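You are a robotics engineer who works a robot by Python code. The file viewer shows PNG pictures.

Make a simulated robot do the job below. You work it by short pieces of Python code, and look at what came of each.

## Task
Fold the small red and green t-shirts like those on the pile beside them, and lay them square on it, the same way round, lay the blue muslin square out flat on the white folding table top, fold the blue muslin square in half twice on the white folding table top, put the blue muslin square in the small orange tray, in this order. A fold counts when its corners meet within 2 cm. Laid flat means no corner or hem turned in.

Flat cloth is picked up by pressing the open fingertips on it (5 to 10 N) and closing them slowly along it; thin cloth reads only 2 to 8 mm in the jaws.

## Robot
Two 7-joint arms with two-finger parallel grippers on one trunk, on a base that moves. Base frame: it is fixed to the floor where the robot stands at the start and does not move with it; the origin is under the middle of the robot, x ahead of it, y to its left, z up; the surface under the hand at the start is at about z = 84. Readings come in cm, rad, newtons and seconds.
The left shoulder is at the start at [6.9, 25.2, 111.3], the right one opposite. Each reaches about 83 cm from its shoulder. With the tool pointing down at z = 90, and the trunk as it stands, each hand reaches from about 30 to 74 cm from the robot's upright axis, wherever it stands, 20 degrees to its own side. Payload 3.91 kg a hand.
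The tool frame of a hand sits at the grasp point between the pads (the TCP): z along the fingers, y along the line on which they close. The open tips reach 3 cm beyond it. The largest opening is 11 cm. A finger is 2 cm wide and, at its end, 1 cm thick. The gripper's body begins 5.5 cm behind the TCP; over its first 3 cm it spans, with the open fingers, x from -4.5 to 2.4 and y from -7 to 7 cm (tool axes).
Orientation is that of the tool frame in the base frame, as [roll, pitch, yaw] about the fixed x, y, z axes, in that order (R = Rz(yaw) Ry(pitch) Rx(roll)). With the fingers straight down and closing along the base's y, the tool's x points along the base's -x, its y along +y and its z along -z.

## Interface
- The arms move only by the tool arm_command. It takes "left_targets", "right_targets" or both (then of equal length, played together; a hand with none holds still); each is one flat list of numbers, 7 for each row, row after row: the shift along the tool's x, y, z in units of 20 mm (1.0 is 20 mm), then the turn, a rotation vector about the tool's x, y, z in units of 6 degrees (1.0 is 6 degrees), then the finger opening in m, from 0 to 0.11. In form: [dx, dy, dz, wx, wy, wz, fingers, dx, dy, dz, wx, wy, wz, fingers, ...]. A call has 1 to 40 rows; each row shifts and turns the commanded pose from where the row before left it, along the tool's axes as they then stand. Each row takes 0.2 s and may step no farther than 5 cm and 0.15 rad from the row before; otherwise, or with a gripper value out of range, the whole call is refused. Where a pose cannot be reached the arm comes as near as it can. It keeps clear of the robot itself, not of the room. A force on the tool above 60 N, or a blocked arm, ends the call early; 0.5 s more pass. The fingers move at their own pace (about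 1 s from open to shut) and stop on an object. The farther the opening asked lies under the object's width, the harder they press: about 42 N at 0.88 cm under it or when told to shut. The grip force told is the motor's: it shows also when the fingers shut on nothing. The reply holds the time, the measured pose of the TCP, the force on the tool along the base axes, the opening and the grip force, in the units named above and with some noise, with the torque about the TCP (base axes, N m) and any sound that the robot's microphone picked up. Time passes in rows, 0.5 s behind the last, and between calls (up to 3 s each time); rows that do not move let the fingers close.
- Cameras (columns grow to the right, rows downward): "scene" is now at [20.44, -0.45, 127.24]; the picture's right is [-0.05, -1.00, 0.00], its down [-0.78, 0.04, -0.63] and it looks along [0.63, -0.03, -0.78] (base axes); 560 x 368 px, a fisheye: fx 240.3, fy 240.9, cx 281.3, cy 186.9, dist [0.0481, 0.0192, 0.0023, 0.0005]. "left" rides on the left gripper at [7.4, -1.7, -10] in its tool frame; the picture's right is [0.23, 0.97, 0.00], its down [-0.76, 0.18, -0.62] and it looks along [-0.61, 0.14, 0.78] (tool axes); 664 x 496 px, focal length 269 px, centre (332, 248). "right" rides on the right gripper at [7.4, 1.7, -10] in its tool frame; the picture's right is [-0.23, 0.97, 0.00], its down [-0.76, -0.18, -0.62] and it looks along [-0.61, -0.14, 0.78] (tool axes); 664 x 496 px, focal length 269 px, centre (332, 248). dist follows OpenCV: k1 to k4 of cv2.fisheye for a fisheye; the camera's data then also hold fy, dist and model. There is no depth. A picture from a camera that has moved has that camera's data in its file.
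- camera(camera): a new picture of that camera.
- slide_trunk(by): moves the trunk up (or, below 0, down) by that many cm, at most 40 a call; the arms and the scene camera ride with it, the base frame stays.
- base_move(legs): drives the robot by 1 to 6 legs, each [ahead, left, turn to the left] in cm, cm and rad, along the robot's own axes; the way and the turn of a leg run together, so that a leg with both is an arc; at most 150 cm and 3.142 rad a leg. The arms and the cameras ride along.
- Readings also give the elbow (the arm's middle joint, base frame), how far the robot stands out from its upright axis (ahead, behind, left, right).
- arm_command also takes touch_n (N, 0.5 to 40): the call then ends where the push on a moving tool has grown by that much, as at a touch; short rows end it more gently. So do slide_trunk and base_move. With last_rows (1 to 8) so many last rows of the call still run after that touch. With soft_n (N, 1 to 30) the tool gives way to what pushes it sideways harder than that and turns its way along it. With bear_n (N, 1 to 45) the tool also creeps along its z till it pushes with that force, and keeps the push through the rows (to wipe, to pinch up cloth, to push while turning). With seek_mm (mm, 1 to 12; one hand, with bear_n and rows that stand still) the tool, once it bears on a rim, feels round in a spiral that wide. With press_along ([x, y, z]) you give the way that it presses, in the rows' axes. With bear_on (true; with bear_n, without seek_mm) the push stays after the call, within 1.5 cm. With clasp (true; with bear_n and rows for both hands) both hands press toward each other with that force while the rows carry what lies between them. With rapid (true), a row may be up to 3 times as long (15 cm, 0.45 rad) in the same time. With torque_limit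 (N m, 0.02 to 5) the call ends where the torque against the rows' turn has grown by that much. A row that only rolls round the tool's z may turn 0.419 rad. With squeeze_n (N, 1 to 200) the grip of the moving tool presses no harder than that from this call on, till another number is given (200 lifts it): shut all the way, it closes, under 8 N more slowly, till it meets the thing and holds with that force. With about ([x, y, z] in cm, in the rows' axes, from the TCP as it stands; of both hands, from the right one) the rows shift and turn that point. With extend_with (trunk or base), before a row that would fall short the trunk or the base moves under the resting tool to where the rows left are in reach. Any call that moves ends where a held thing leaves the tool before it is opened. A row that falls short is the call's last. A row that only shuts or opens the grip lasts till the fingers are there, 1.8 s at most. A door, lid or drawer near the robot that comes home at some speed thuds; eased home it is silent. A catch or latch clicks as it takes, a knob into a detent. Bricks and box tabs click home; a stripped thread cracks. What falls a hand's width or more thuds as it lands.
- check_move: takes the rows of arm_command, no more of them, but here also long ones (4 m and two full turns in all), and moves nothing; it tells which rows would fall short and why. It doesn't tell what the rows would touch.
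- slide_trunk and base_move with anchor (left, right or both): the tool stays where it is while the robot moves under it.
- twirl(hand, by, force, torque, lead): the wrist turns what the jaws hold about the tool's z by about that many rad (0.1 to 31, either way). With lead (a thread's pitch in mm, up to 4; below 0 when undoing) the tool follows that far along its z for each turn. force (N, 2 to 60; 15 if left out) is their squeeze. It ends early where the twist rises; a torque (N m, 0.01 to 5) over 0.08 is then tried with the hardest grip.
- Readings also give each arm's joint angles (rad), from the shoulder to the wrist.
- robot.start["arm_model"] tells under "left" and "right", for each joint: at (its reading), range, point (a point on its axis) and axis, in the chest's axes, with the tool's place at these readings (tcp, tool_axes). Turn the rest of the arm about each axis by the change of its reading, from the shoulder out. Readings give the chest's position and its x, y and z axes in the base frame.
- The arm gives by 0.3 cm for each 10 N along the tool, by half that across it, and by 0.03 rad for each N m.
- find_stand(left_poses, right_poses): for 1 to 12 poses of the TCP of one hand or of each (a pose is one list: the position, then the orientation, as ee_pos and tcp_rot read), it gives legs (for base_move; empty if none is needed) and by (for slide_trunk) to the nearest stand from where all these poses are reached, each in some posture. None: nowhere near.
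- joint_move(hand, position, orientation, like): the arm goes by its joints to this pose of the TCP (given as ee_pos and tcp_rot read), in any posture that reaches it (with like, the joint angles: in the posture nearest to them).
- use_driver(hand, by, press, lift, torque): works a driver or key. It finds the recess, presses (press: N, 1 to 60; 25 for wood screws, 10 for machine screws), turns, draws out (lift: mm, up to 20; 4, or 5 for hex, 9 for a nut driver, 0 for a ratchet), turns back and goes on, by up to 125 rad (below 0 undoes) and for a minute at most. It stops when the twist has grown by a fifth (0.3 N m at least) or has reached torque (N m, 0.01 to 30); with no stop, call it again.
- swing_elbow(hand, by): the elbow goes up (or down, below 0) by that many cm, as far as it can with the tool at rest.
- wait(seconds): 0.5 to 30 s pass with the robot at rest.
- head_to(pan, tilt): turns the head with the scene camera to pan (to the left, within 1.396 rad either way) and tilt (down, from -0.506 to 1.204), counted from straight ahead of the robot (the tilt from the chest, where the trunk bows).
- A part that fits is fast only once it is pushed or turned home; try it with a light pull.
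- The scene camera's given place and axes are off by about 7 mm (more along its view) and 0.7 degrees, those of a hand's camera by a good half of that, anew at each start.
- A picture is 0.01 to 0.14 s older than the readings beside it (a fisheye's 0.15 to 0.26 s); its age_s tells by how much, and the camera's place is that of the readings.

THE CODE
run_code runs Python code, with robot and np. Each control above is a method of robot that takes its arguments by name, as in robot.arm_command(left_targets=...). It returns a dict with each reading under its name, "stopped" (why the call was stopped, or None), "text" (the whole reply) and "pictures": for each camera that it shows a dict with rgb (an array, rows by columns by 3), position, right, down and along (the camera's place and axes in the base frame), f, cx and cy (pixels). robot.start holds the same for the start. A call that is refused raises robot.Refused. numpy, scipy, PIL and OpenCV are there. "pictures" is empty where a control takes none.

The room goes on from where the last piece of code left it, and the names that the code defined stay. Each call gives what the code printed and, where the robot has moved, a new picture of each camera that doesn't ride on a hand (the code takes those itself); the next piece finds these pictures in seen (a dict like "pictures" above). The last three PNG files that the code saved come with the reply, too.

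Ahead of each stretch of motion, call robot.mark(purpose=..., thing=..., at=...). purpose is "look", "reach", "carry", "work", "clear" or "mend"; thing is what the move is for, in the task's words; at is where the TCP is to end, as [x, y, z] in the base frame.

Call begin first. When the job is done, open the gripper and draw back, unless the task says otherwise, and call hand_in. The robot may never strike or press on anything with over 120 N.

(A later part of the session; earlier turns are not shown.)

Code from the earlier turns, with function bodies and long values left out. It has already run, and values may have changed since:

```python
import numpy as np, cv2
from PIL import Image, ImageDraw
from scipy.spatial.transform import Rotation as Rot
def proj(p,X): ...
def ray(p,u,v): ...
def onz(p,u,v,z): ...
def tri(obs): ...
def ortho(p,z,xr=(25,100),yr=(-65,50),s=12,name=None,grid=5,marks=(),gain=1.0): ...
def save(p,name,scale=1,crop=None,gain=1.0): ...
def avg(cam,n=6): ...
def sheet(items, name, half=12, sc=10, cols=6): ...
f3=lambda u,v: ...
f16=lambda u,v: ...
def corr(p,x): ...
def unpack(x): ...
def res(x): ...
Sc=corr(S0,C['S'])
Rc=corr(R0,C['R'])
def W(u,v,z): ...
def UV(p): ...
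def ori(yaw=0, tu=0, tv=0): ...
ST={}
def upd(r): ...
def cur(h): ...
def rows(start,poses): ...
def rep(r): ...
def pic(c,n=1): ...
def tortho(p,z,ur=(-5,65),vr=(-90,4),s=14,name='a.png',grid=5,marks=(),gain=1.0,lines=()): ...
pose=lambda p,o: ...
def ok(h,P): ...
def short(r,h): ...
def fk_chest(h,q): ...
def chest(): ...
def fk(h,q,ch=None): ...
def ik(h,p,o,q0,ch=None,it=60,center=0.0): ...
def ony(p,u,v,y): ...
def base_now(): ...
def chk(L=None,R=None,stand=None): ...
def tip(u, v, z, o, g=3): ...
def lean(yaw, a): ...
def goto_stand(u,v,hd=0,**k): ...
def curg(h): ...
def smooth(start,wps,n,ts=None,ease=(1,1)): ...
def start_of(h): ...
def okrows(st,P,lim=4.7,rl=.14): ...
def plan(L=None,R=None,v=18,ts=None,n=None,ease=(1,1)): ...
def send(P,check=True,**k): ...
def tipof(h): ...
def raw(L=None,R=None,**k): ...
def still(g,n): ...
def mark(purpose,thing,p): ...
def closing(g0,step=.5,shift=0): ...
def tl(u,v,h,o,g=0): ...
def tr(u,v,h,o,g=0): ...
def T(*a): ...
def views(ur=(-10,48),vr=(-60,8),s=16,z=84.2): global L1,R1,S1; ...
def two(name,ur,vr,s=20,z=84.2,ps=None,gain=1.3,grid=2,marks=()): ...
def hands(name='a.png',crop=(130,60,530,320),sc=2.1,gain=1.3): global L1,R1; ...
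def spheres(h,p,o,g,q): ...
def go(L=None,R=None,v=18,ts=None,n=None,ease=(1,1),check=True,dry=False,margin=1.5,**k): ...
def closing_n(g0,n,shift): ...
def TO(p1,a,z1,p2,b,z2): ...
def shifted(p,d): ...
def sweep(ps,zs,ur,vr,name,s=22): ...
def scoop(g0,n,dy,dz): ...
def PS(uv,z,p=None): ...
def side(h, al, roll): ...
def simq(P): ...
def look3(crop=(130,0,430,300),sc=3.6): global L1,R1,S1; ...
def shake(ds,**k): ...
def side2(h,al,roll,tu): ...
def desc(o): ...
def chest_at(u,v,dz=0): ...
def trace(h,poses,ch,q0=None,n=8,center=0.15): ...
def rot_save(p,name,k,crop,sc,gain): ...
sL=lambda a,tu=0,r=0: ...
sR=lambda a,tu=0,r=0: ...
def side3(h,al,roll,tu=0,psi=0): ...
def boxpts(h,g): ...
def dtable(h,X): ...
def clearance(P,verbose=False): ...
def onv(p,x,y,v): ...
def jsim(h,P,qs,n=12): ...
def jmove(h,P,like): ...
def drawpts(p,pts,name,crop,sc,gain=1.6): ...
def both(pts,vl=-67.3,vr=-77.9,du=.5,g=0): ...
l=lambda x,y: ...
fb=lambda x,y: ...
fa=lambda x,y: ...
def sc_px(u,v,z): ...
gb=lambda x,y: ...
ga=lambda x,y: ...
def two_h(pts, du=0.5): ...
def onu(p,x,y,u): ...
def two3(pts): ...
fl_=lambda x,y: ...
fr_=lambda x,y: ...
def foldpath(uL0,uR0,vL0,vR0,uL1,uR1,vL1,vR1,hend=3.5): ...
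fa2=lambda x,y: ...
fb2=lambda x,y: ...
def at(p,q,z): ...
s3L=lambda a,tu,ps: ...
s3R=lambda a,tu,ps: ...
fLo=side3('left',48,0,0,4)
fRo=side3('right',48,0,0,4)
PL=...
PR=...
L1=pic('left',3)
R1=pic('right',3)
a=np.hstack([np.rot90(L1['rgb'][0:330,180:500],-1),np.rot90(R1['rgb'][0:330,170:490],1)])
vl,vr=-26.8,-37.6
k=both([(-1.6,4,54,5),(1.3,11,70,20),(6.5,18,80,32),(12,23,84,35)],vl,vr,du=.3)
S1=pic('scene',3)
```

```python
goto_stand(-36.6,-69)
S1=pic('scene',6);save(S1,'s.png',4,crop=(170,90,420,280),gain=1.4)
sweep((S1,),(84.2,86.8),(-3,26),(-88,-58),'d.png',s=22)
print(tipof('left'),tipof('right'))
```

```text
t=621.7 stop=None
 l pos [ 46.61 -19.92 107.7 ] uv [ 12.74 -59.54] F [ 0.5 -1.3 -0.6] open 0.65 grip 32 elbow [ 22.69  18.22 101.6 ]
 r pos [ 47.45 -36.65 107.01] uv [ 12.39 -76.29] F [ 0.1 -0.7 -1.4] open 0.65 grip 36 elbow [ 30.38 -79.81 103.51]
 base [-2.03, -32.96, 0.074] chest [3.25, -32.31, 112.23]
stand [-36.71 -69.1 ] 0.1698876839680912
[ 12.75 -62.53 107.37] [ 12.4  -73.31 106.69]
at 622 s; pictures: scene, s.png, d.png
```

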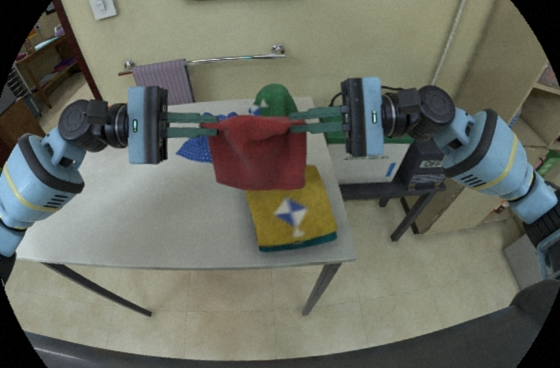

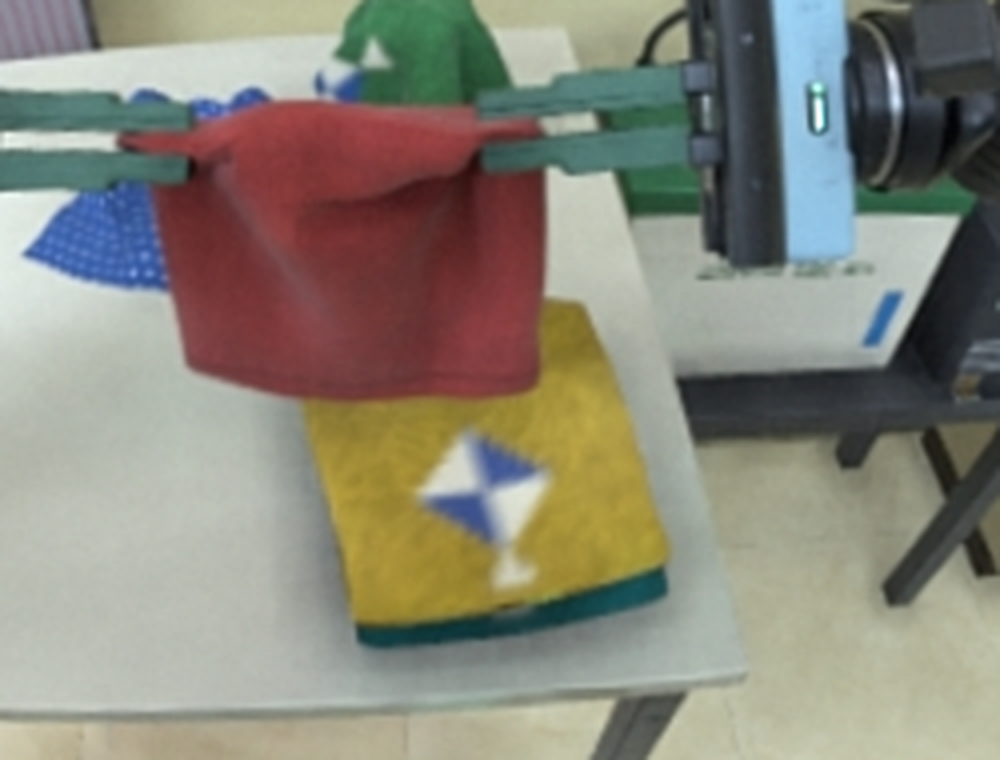

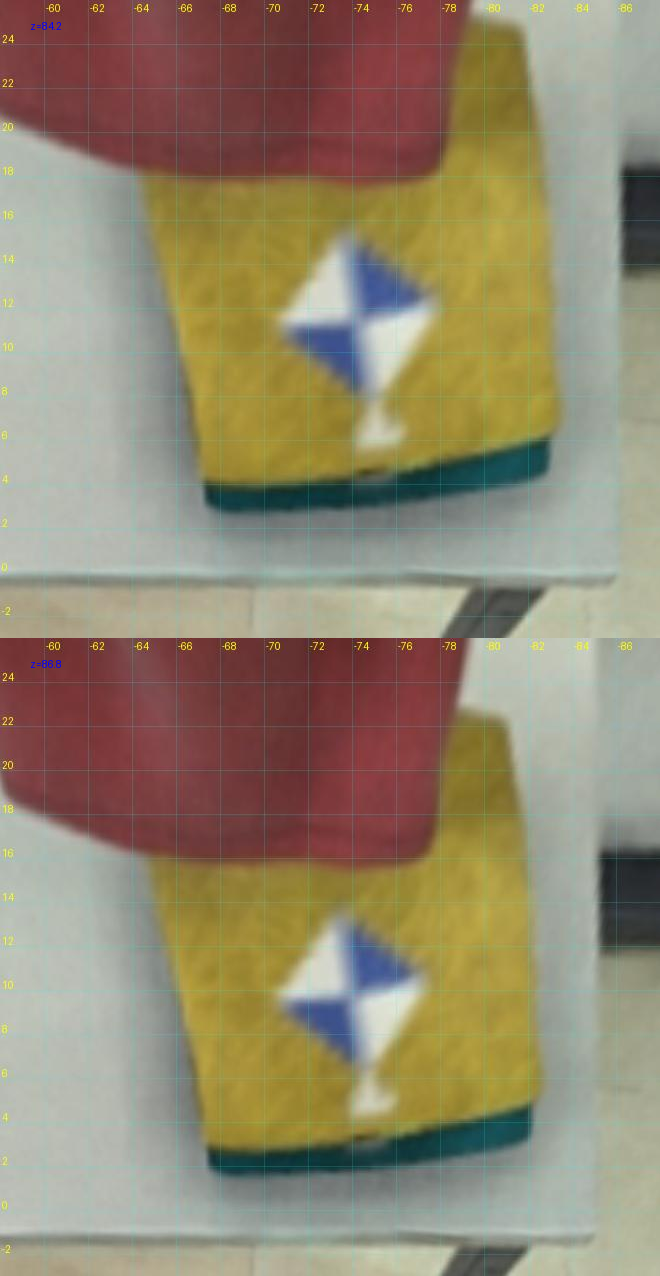

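```python
def rotz(P,c,deg):
    Rz=Rot.from_euler('z',np.radians(deg));C=W(c[0],c[1],0)
    return [(C+Rz.apply(p-C),Rz*o,g) for p,o,g in P]
def land(pts,c,half,deg,du=.3,g=0):
    k=both(pts,c[1]+half,c[1]-half,du=du,g=g);return dict(L=rotz(k['L'],c,deg),R=rotz(k['R'],c,deg))
PC=(5.8,-74.9)
k=land([(19,23,84,48),(25.8,22,84,62),(27.6,20.6,84,66),(22.5,19.6,84,64),(17,17.2,82,56),(12,13.2,78,44),(8,8.8,72,24),(6.1,6.0,68,5)],PC,5.4,7.5)
go(**k,v=9,dry=True)
```

```text
fingers to table min 5.10 end [5.1 5.1]
clear min 9.6 at row 38/38, end 9.6; body over table 2.5
  every row is in reach
at 623 s; pictures: scene
```

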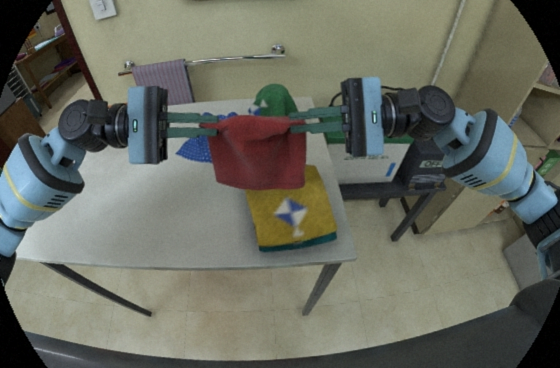

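```python
mark('carry','small red t-shirt: lay it square on the pile',k['R'][-1])
go(L=k['L'][:5],R=k['R'][:5],v=9,ease=(1,0))
L1=pic('left',2);R1=pic('right',2);S1=pic('scene',3)
Image.fromarray(np.clip(np.hstack([L1['rgb'],R1['rgb']])*1.3,0,255).astype(np.uint8)).resize((1660,620),Image.LANCZOS).save('a.png')
save(S1,'s.png',4,crop=(170,90,420,280),gain=1.4)
```

```text
fingers to table min 15.93 end [15.93 15.93]
clear min 9.7 at row 5/23, end 10.1; body over table 10.9
t=627.5 stop=None
 l pos [ 50.39 -25.32 102.15] uv [ 16.12 -65.2 ] F [ 0.5 -1.5 -0.3] open 0.65 grip 33 elbow [ 25.61  15.4  100.9 ]
 r pos [ 53.4  -41.73 101.42] uv [ 17.96 -81.78] F [-0.3 -1.1 -0.9] open 0.65 grip 35 elbow [ 31.29 -76.51  98.89]
 base [-2.03, -33.0, 0.074] chest [3.22, -32.43, 112.22]
 rows 23
at 628 s; pictures: scene, a.png, s.png
```

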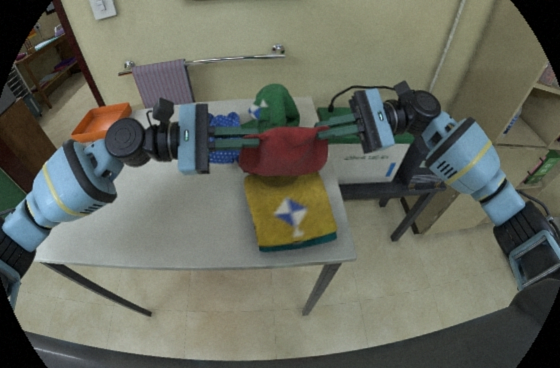

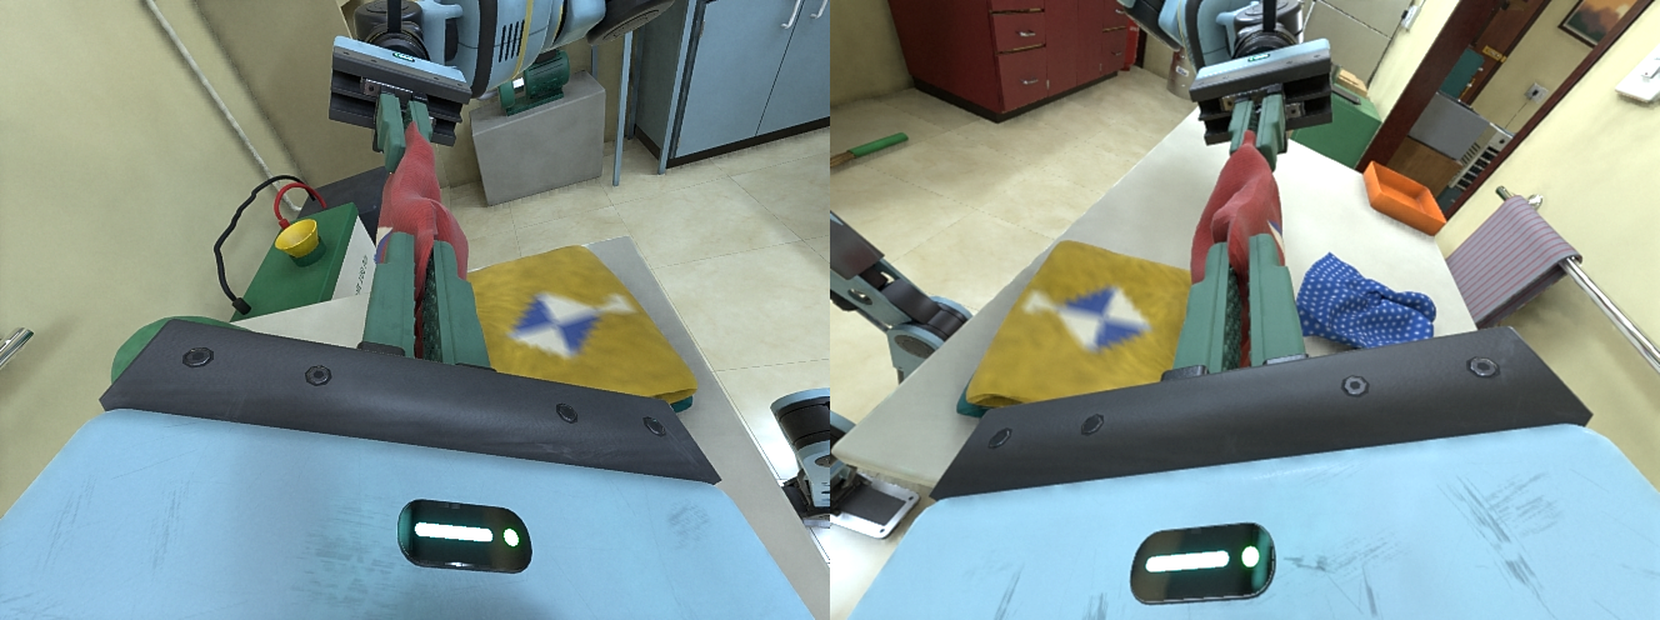

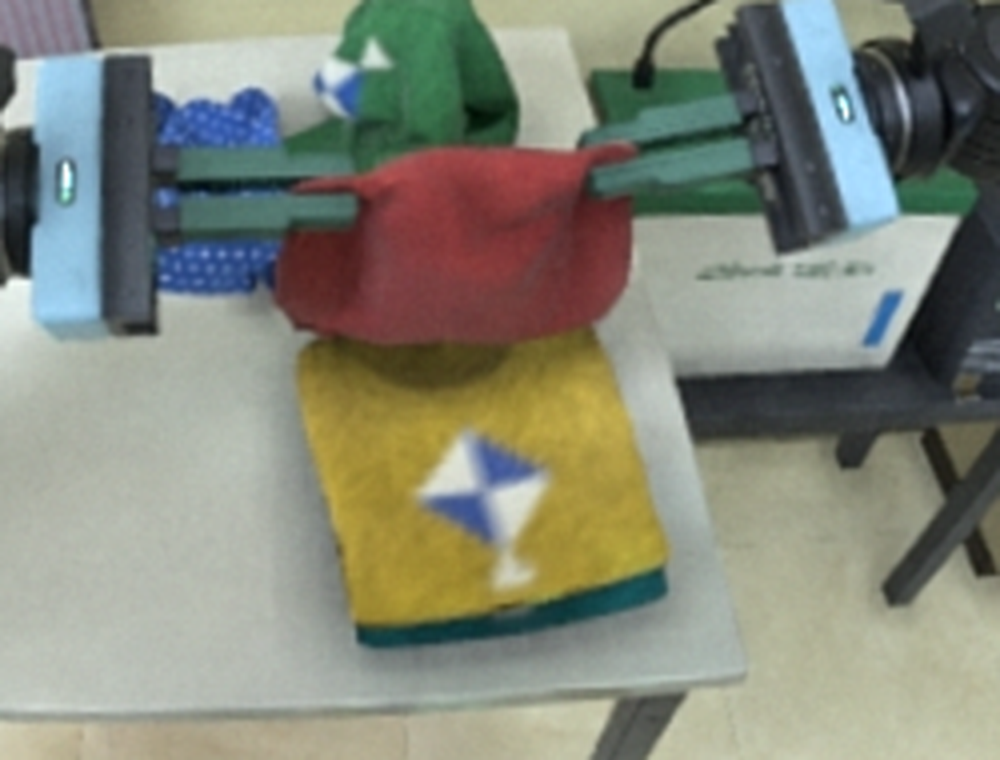

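```python
go(L=k['L'][5:],R=k['R'][5:],v=8,ease=(0,1))
L1=pic('left',3);R1=pic('right',3);S1=pic('scene',4)
a=np.hstack([np.rot90(L1['rgb'][0:330,180:500],-1),np.rot90(R1['rgb'][0:330,170:490],1)]);Image.fromarray(np.clip(a*1.6,0,255).astype(np.uint8)).resize((1650,800),Image.LANCZOS).save('a.png')
tortho(S1,89.2,ur=(-2,28),vr=(-88,-58),s=30,name='d.png',grid=2,gain=1.4)
```

```text
fingers to table min 5.10 end [5.1 5.1]
clear min 9.6 at row 15/15, end 9.6; body over table 2.5
t=632.0 stop=None
 l pos [ 39.77 -27.52  91.68] uv [  5.37 -66.64] F [ 0.7 -0.9 -0.5] open 0.65 grip 32 elbow [ 23.59  17.61 101.99]
 r pos [ 42.65 -43.79  90.86] uv [  7.09 -83.07] F [ 0.1 -1.1 -0.7] open 0.65 grip 34 elbow [ 23.71 -81.88  96.  ]
 base [-2.02, -32.99, 0.074] chest [3.24, -32.43, 112.22]
 rows 15
at 632 s; pictures: scene, a.png, d.png
```

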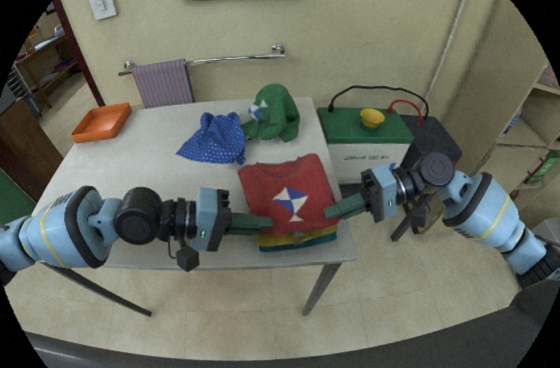

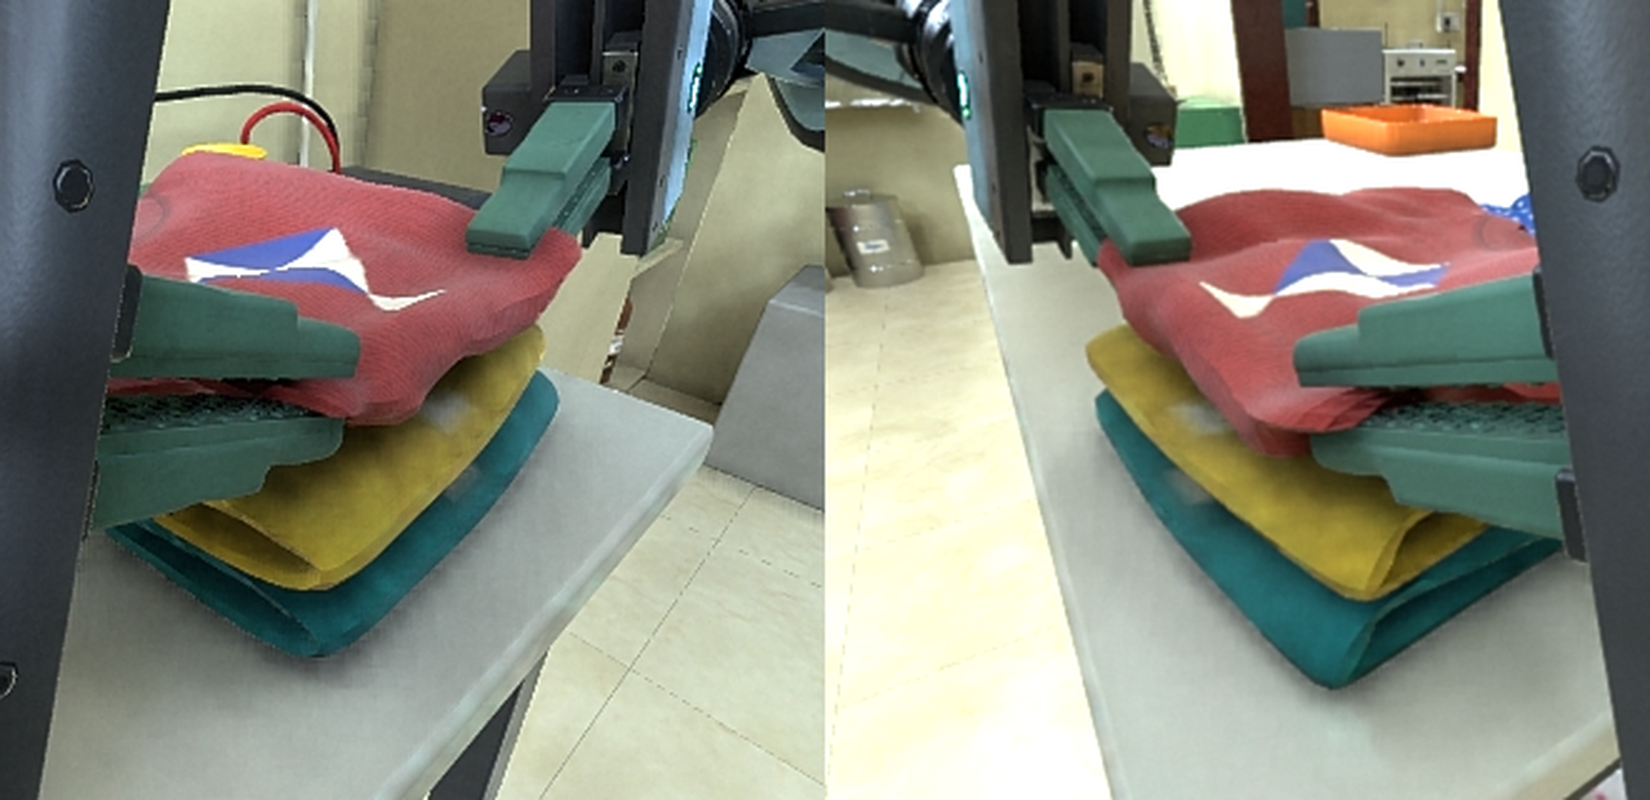

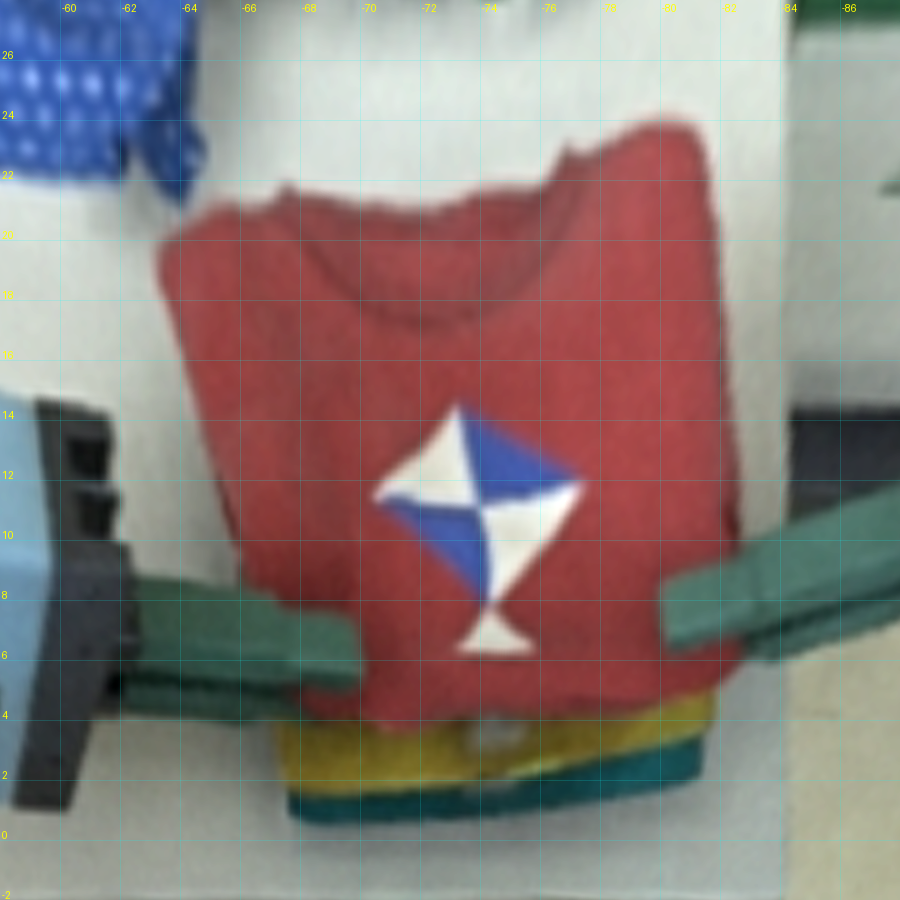

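```python
def rel(pts,c,half,deg,du=.3):
    L=[tl(u+du,c[1]+half+dv,h,sL(a,0,r),g) for u,dv,h,a,r,g in pts];R=[tr(u,c[1]-half-dv,h,sR(a,0,r),g) for u,dv,h,a,r,g in pts]
    return dict(L=rotz(L,c,deg),R=rotz(R,c,deg))
k=rel([(6.0,0,5.6,68,2,0),(6.0,-.55,6.9,68,2,3.6),(4,-.4,6.75,68,0,3.8),(1.5,-.1,6.7,68,0,3.8),(-.5,1.0,7.2,66,0,3.8),(-1.5,5,10,60,0,3.8)],PC,5.4,7.5)
mark('clear','small red t-shirt: let go',k['R'][-1])
go(**k,ts=[.5,1.5,2.2,2.9,3.5,4.3],n=21,margin=1)
L1=pic('left',3);R1=pic('right',3);S1=pic('scene',4)
a=np.hstack([np.rot90(L1['rgb'][0:330,180:500],-1),np.rot90(R1['rgb'][0:330,170:490],1)]);Image.fromarray(np.clip(a*1.6,0,255).astype(np.uint8)).resize((1650,800),Image.LANCZOS).save('a.png')
tortho(S1,89.2,ur=(-2,28),vr=(-88,-58),s=30,name='d.png',grid=2,gain=1.4)
```

```text
fingers to table min 4.11 end [7.85 7.84]
clear min 7.1 at row 8/21, end 17.3; body over table 2.2
t=636.7 stop=None
 l pos [ 31.44 -24.45  95.87] uv [ -2.72 -62.99] F [ 0.4 -0.8 -0.5] open 3.65 grip 0 elbow [ 19.52  21.3  104.71]
 r pos [ 36.25 -49.89  95.28] uv [  0.27 -88.7 ] F [-0.2 -1.1 -0.7] open 3.60 grip 0 elbow [ 17.71 -87.91 103.11]
 base [-2.02, -33.0, 0.074] chest [3.26, -32.43, 112.18]
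 rows 21
at 637 s; pictures: scene, a.png, d.png
```

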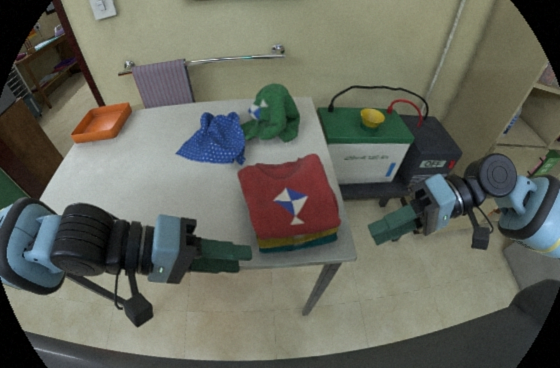

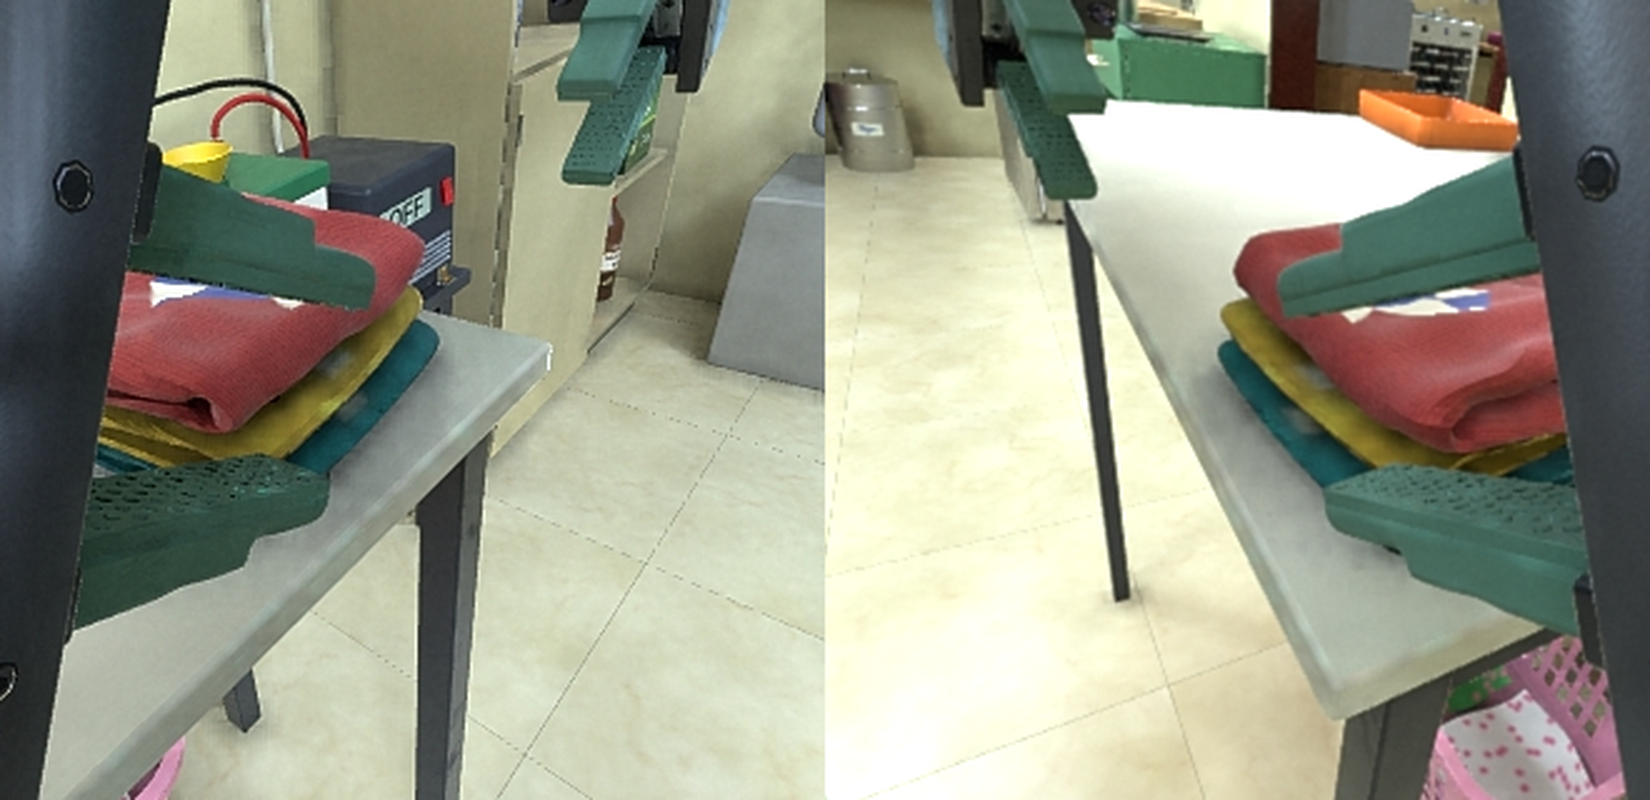

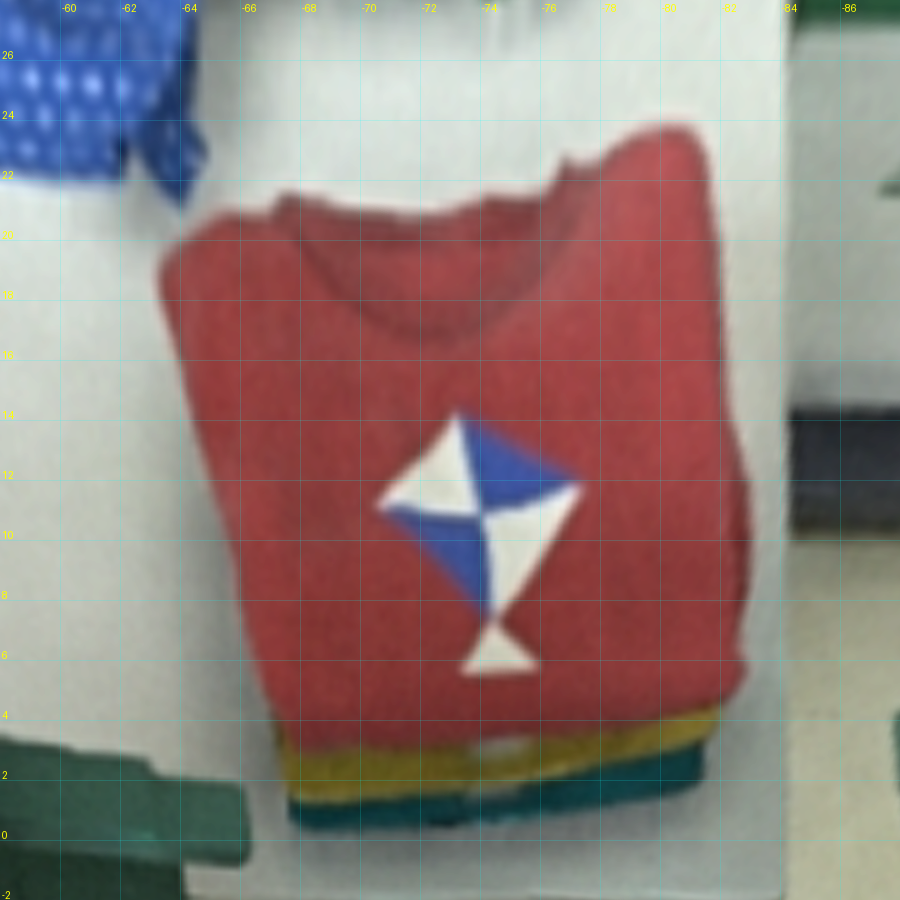

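```python
S1=pic('scene',12)
save(S1,'s.png',11,crop=(228,75,312,150),gain=1.9)
import glob
print(sorted(glob.glob('*.png'))+sorted(glob.glob('*.jpg')))
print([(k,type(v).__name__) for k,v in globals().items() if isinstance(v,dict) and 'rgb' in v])
```

```text
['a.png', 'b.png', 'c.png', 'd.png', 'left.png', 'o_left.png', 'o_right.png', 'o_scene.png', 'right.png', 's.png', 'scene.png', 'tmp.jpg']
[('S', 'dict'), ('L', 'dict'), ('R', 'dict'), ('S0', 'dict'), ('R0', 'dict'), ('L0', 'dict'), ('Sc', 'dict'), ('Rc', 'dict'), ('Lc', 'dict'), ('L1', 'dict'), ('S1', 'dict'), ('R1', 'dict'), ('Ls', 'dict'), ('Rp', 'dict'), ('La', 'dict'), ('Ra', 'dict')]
at 637 s; pictures: s.png
```

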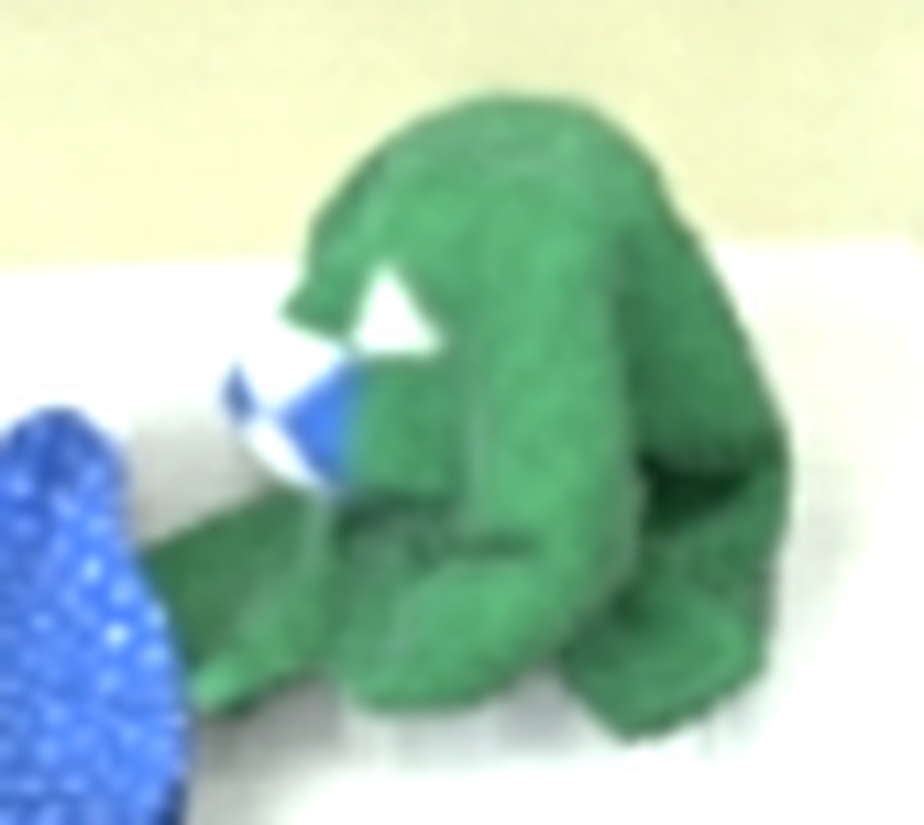

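```python
print({k:v for k,v in ST.items() if k not in('pictures','text')})
print(ST.get('text'))
save(Sc,'s.png',2) if 'Sc' in globals() else None
save(Rc,'a.png',2)
```

```text
{'stopped': None, 'time': 636.7, 'left_ee_pos': [31.44, -24.45, 95.87], 'left_tcp_rot': [-2.093, -0.001, -2.939], 'left_force': [0.4, -0.8, -0.5], 'left_moment': [0.01, 0.02, -0.02], 'left_opening': 3.65, 'left_grasp_force': 0.0, 'left_joint angles': [1.707, 1.04, -1.426, 2.512, 1.307, -0.569, 1.592], 'left_elbow': [19.52, 21.3, 104.71], 'right_ee_pos': [36.25, -49.89, 95.28], 'right_tcp_rot': [2.091, 0.002, -2.944], 'right_force': [-0.2, -1.1, -0.7], 'right_moment': [0.15, 0.0, -0.05], 'right_opening': 3.6, 'right_grasp_force': 0.0, 'right_joint angles': [1.129, 1.272, -0.73, 2.203, 2.224, -1.035, 0.457], 'right_elbow': [17.71, -87.91, 103.11], 'trunk travel left (down, up)': [-37.7, 13.7], 'robot x, y, heading': [-2.02, -33.0, 0.074], 'stands out': [44.0, 30.0, 59.0, 64.0], 'chest position': [3.26, -32.43, 112.18], 'chest axes': [[0.8737, 0.0633, -0.4823], [-0.0722, 0.9974, 0.0], [0.481, 0.0348, 0.876]], 'head pan, tilt': [-0.054, 0.888], 'arm_model': {'left': {'at': [0.22323, 2.3932, 0.90443, 2.30698, 2.44608, -1.35455, 1.12818], 'range': [[-1.15192, 2.96706], [-0.40143, 2.56563], [-2.56563, 2.56563], [0.03491, 2.51327], [-2.86234, 2.86234], [-2.00713, 2.00713], [-3.00197, 3.00197]], 'point': [[2.0, 18.2, 0.0], [2.0, 25.2, 0.0], [0.38, 31.99, 7.13], [-1.95, 46.12, 25.76], [3.27, 37.79, 28.75], [13.04, 19.32, 28.92], [15.71, 19.36, 24.11]], 'axis': [[0.0, -1.0, 0.0], [0.9752, 0.0, 0.2214], [0.1622, -0.6805, -0.7145], [0.8597, 0.4529, -0.2362], [-0.4679, 0.8838, -0.0082], [-0.7914, -0.4231, -0.4413], [-0.4847, -0.0058, 0.8747]], 'slides': [False, False, False, False, False, False, False], 'tcp':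 [22.25, 19.43, 12.3], 'tool_axes': [[-0.8747, 0.0057, -0.4847], [0.0022, 1.0, 0.0078], [0.4847, 0.0058, -0.8747]]}, 'right': {'at': [2.42164, 0.54158, -1.50081, 1.93766, -1.19381, 1.69314, -1.70484], 'range': [[-1.15192, 2.96706], [-0.40143, 2.56563], [-2.56563, 2.56563], [0.03491, 2.51327], [-2.86234, 2.86234], [-2.00713, 2.00713], [-3.00197, 3.00197]], 'point': [[2.0, -18.2, 0.0], [2.0, -25.2, 0.0], [7.64, -30.35, 6.43], [21.66, -39.79, 22.74], [24.19, -30.65, 26.71], [25.55, -10.12, 30.31], [28.16, -10.12, 25.48]], 'axis': [[0.0, -1.0, 0.0], [0.7518, 0.0, -0.6594], [0.5651, -0.5154, 0.6442], [-0.7737, -0.0599, 0.6307], [0.0648, 0.9828, 0.1728], [-0.8708, 0.1402, -0.4712], [0.4758, -0.0009, -0.8796]], 'slides': [False, False, False, False, False, False, False], 'tcp': [34.58, -10.14, 13.6], 'tool_axes': [[-0.8795, 0.0066, -0.4758], [0.0063, 1.0, 0.0024], [0.4758, -0.0009, -0.8796]]}}, "right joints allow a turn about the tool's z of": [2.618, -3.665], 'left_mean force': [0.23, -0.99, 1.96], 'right_mean force': [-0.33, -0.73, 1.82], "left joints allow a turn about the tool's z of": [0.0, 0.0], 'stops so far': '1, the hardest at 65 N', 'stopped in row 8 (left hand)': 'the force on the tool passed its limit at 65 N (the readings are from after the stop) (hand on the other arm); the commanded pose is now the measured one', 'right hand out of reach, approached as far as the arm can': 'row 1'}
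None
at 637 s; pictures: s.png, a.png
```

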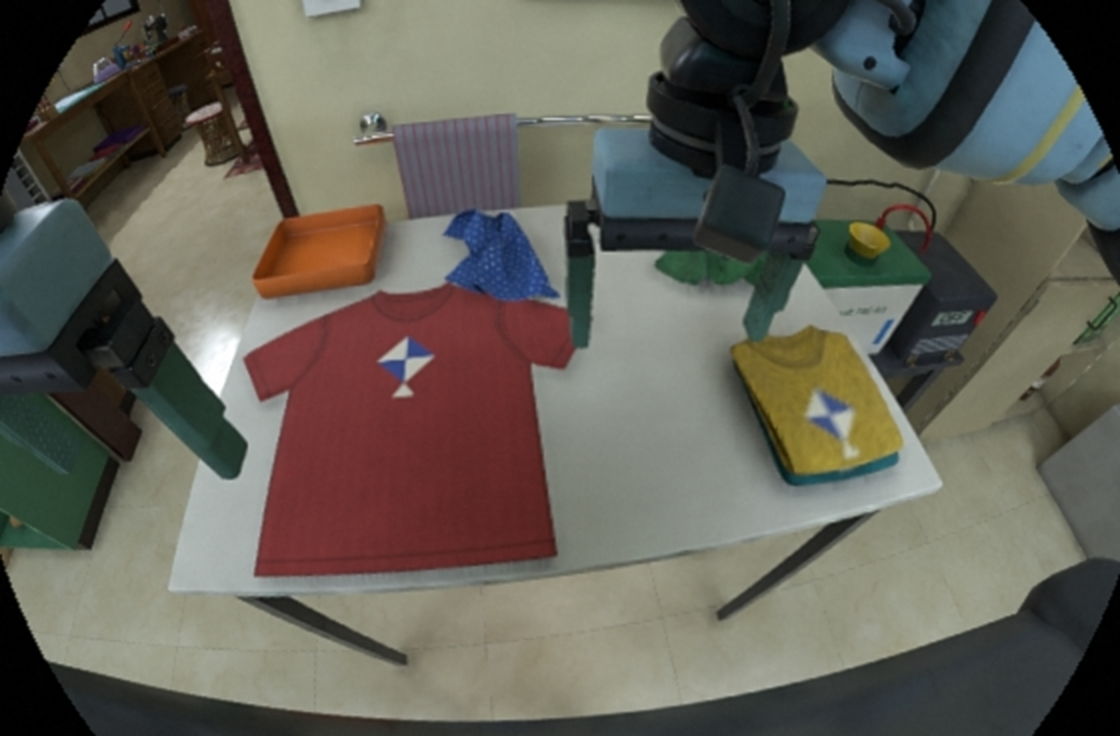

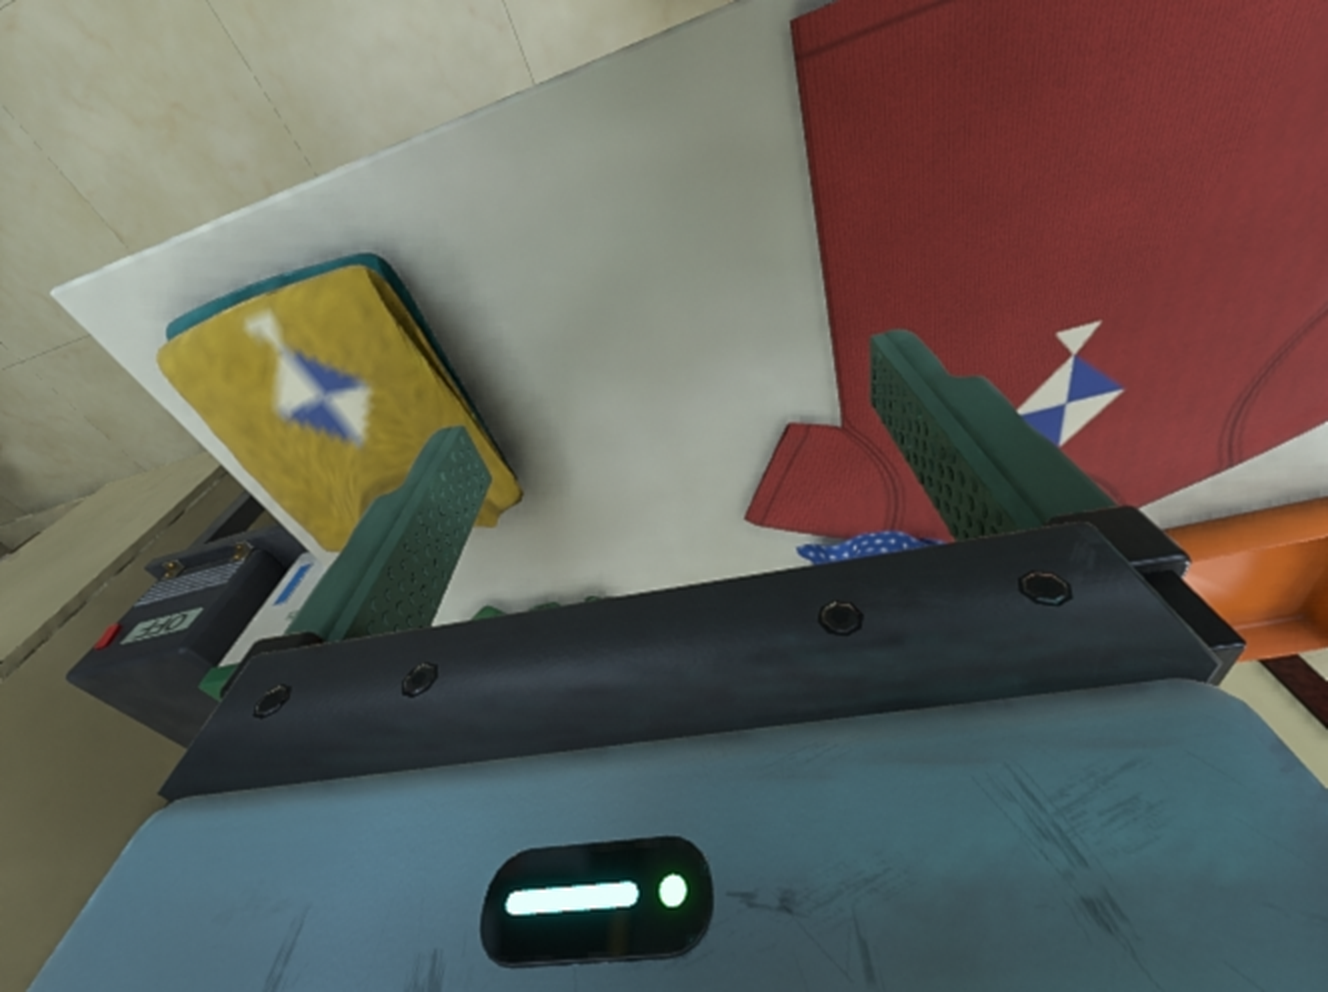

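```python
tortho(Sc,84.0,ur=(-3,45),vr=(-52,2),s=18,name='d.png',grid=2,gain=1.4)
tortho(Sc,87.0,ur=(-2,28),vr=(-88,-58),s=26,name='b.png',grid=2,gain=1.4)
```

```text
at 637 s; pictures: d.png, b.png
```

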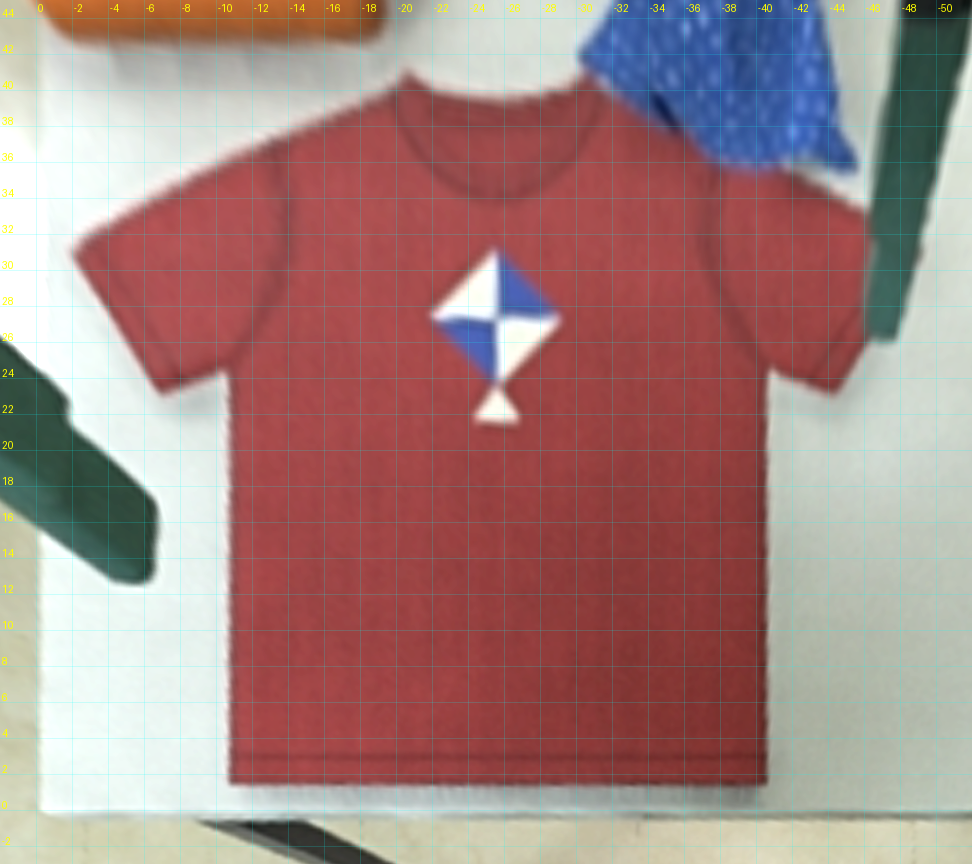

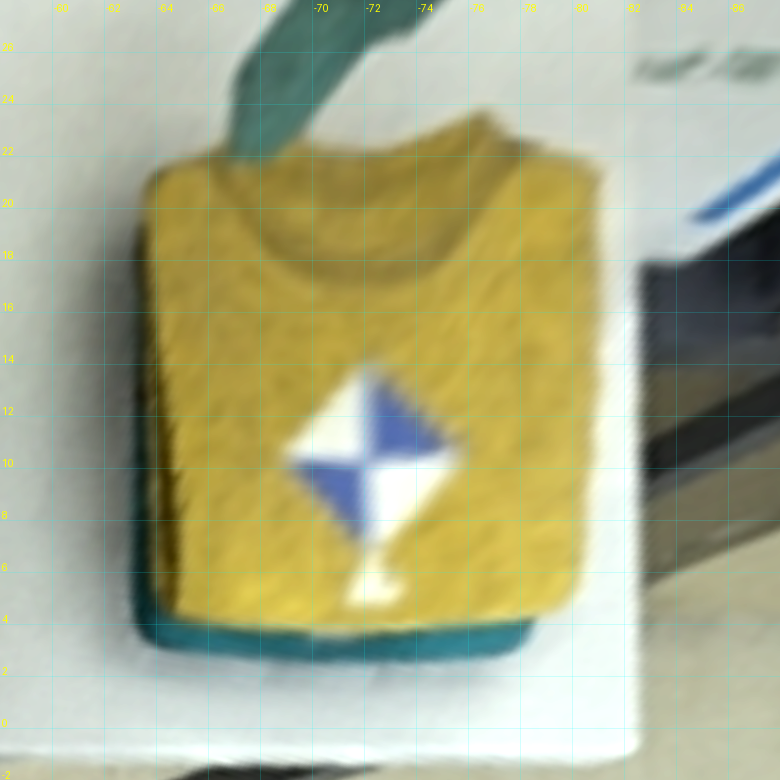

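```python
PL=[tl(1,-63,15,sL(52,0,0),3.8),tl(14,-61.5,18,sL(38,2,0),4),tl(28,-61,17,sL(26,5,0),4)]
PR=[tr(3,-86,15,sR(52,0,0),3.8),tr(15,-83.5,18,sR(38,2,0),4),tr(28,-81,17,sR(26,5,0),4)]
mark('reach','small green t-shirt',tr(39,-81,17,sR(26,5,0)))
go(L=PL[:2],R=PR[:2],v=16,ease=(1,0))
Lq=pic('left',2);Rq=pic('right',2)
go(L=PL[2:],R=PR[2:],v=16,ease=(0,1))
L1=pic('left',3);R1=pic('right',3)
Image.fromarray(np.clip(np.hstack([np.rot90(Lq['rgb'][:340],2),np.rot90(Rq['rgb'][:340],2)])*1.3,0,255).astype(np.uint8)).resize((1860,476),Image.LANCZOS).save('b.png')
Image.fromarray(np.clip(np.hstack([np.rot90(L1['rgb'][:340],2),np.rot90(R1['rgb'][:340],2)])*1.3,0,255).astype(np.uint8)).resize((1860,476),Image.LANCZOS).save('a.png')
```

```text
fingers to table min 8.43 end [16.22 16.22]
clear min 16.4 at row 9/9, end 16.4; body over table 9.1
t=639.0 stop=None
 l pos [ 47.58 -19.87 104.89] uv [ 13.71 -59.56] F [ 0.4 -0.5  0.1] open 3.95 grip 0 elbow [ 27.81  15.4  112.59]
 r pos [ 50.59 -45.39 104.12] uv [ 14.9  -85.23] F [-0.8 -0.9 -0.4] open 3.90 grip 0 elbow [ 32.79 -77.61 105.11]
 base [-2.02, -32.99, 0.074] chest [3.27, -32.41, 112.13]
 rows 9
fingers to table min 15.70 end [15.7 15.7]
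clear min 13.4 at row 6/6, end 13.4; body over table 20.6
t=640.6 stop=None
 l pos [ 61.6  -19.   104.26] uv [ 27.75 -59.69] F [ 0.  -0.5 -0.5] open 3.95 grip 0 elbow [ 34.02   5.28 114.91]
 r pos [ 63.24 -41.63 103.57] uv [ 27.78 -82.38] F [-0.6 -1.6 -0.4] open 3.90 grip 0 elbow [ 38.82 -66.81 109.5 ]
 base [-2.02, -33.0, 0.074] chest [3.23, -32.39, 112.37]
 rows 6
at 641 s; pictures: scene, b.png, a.png
```

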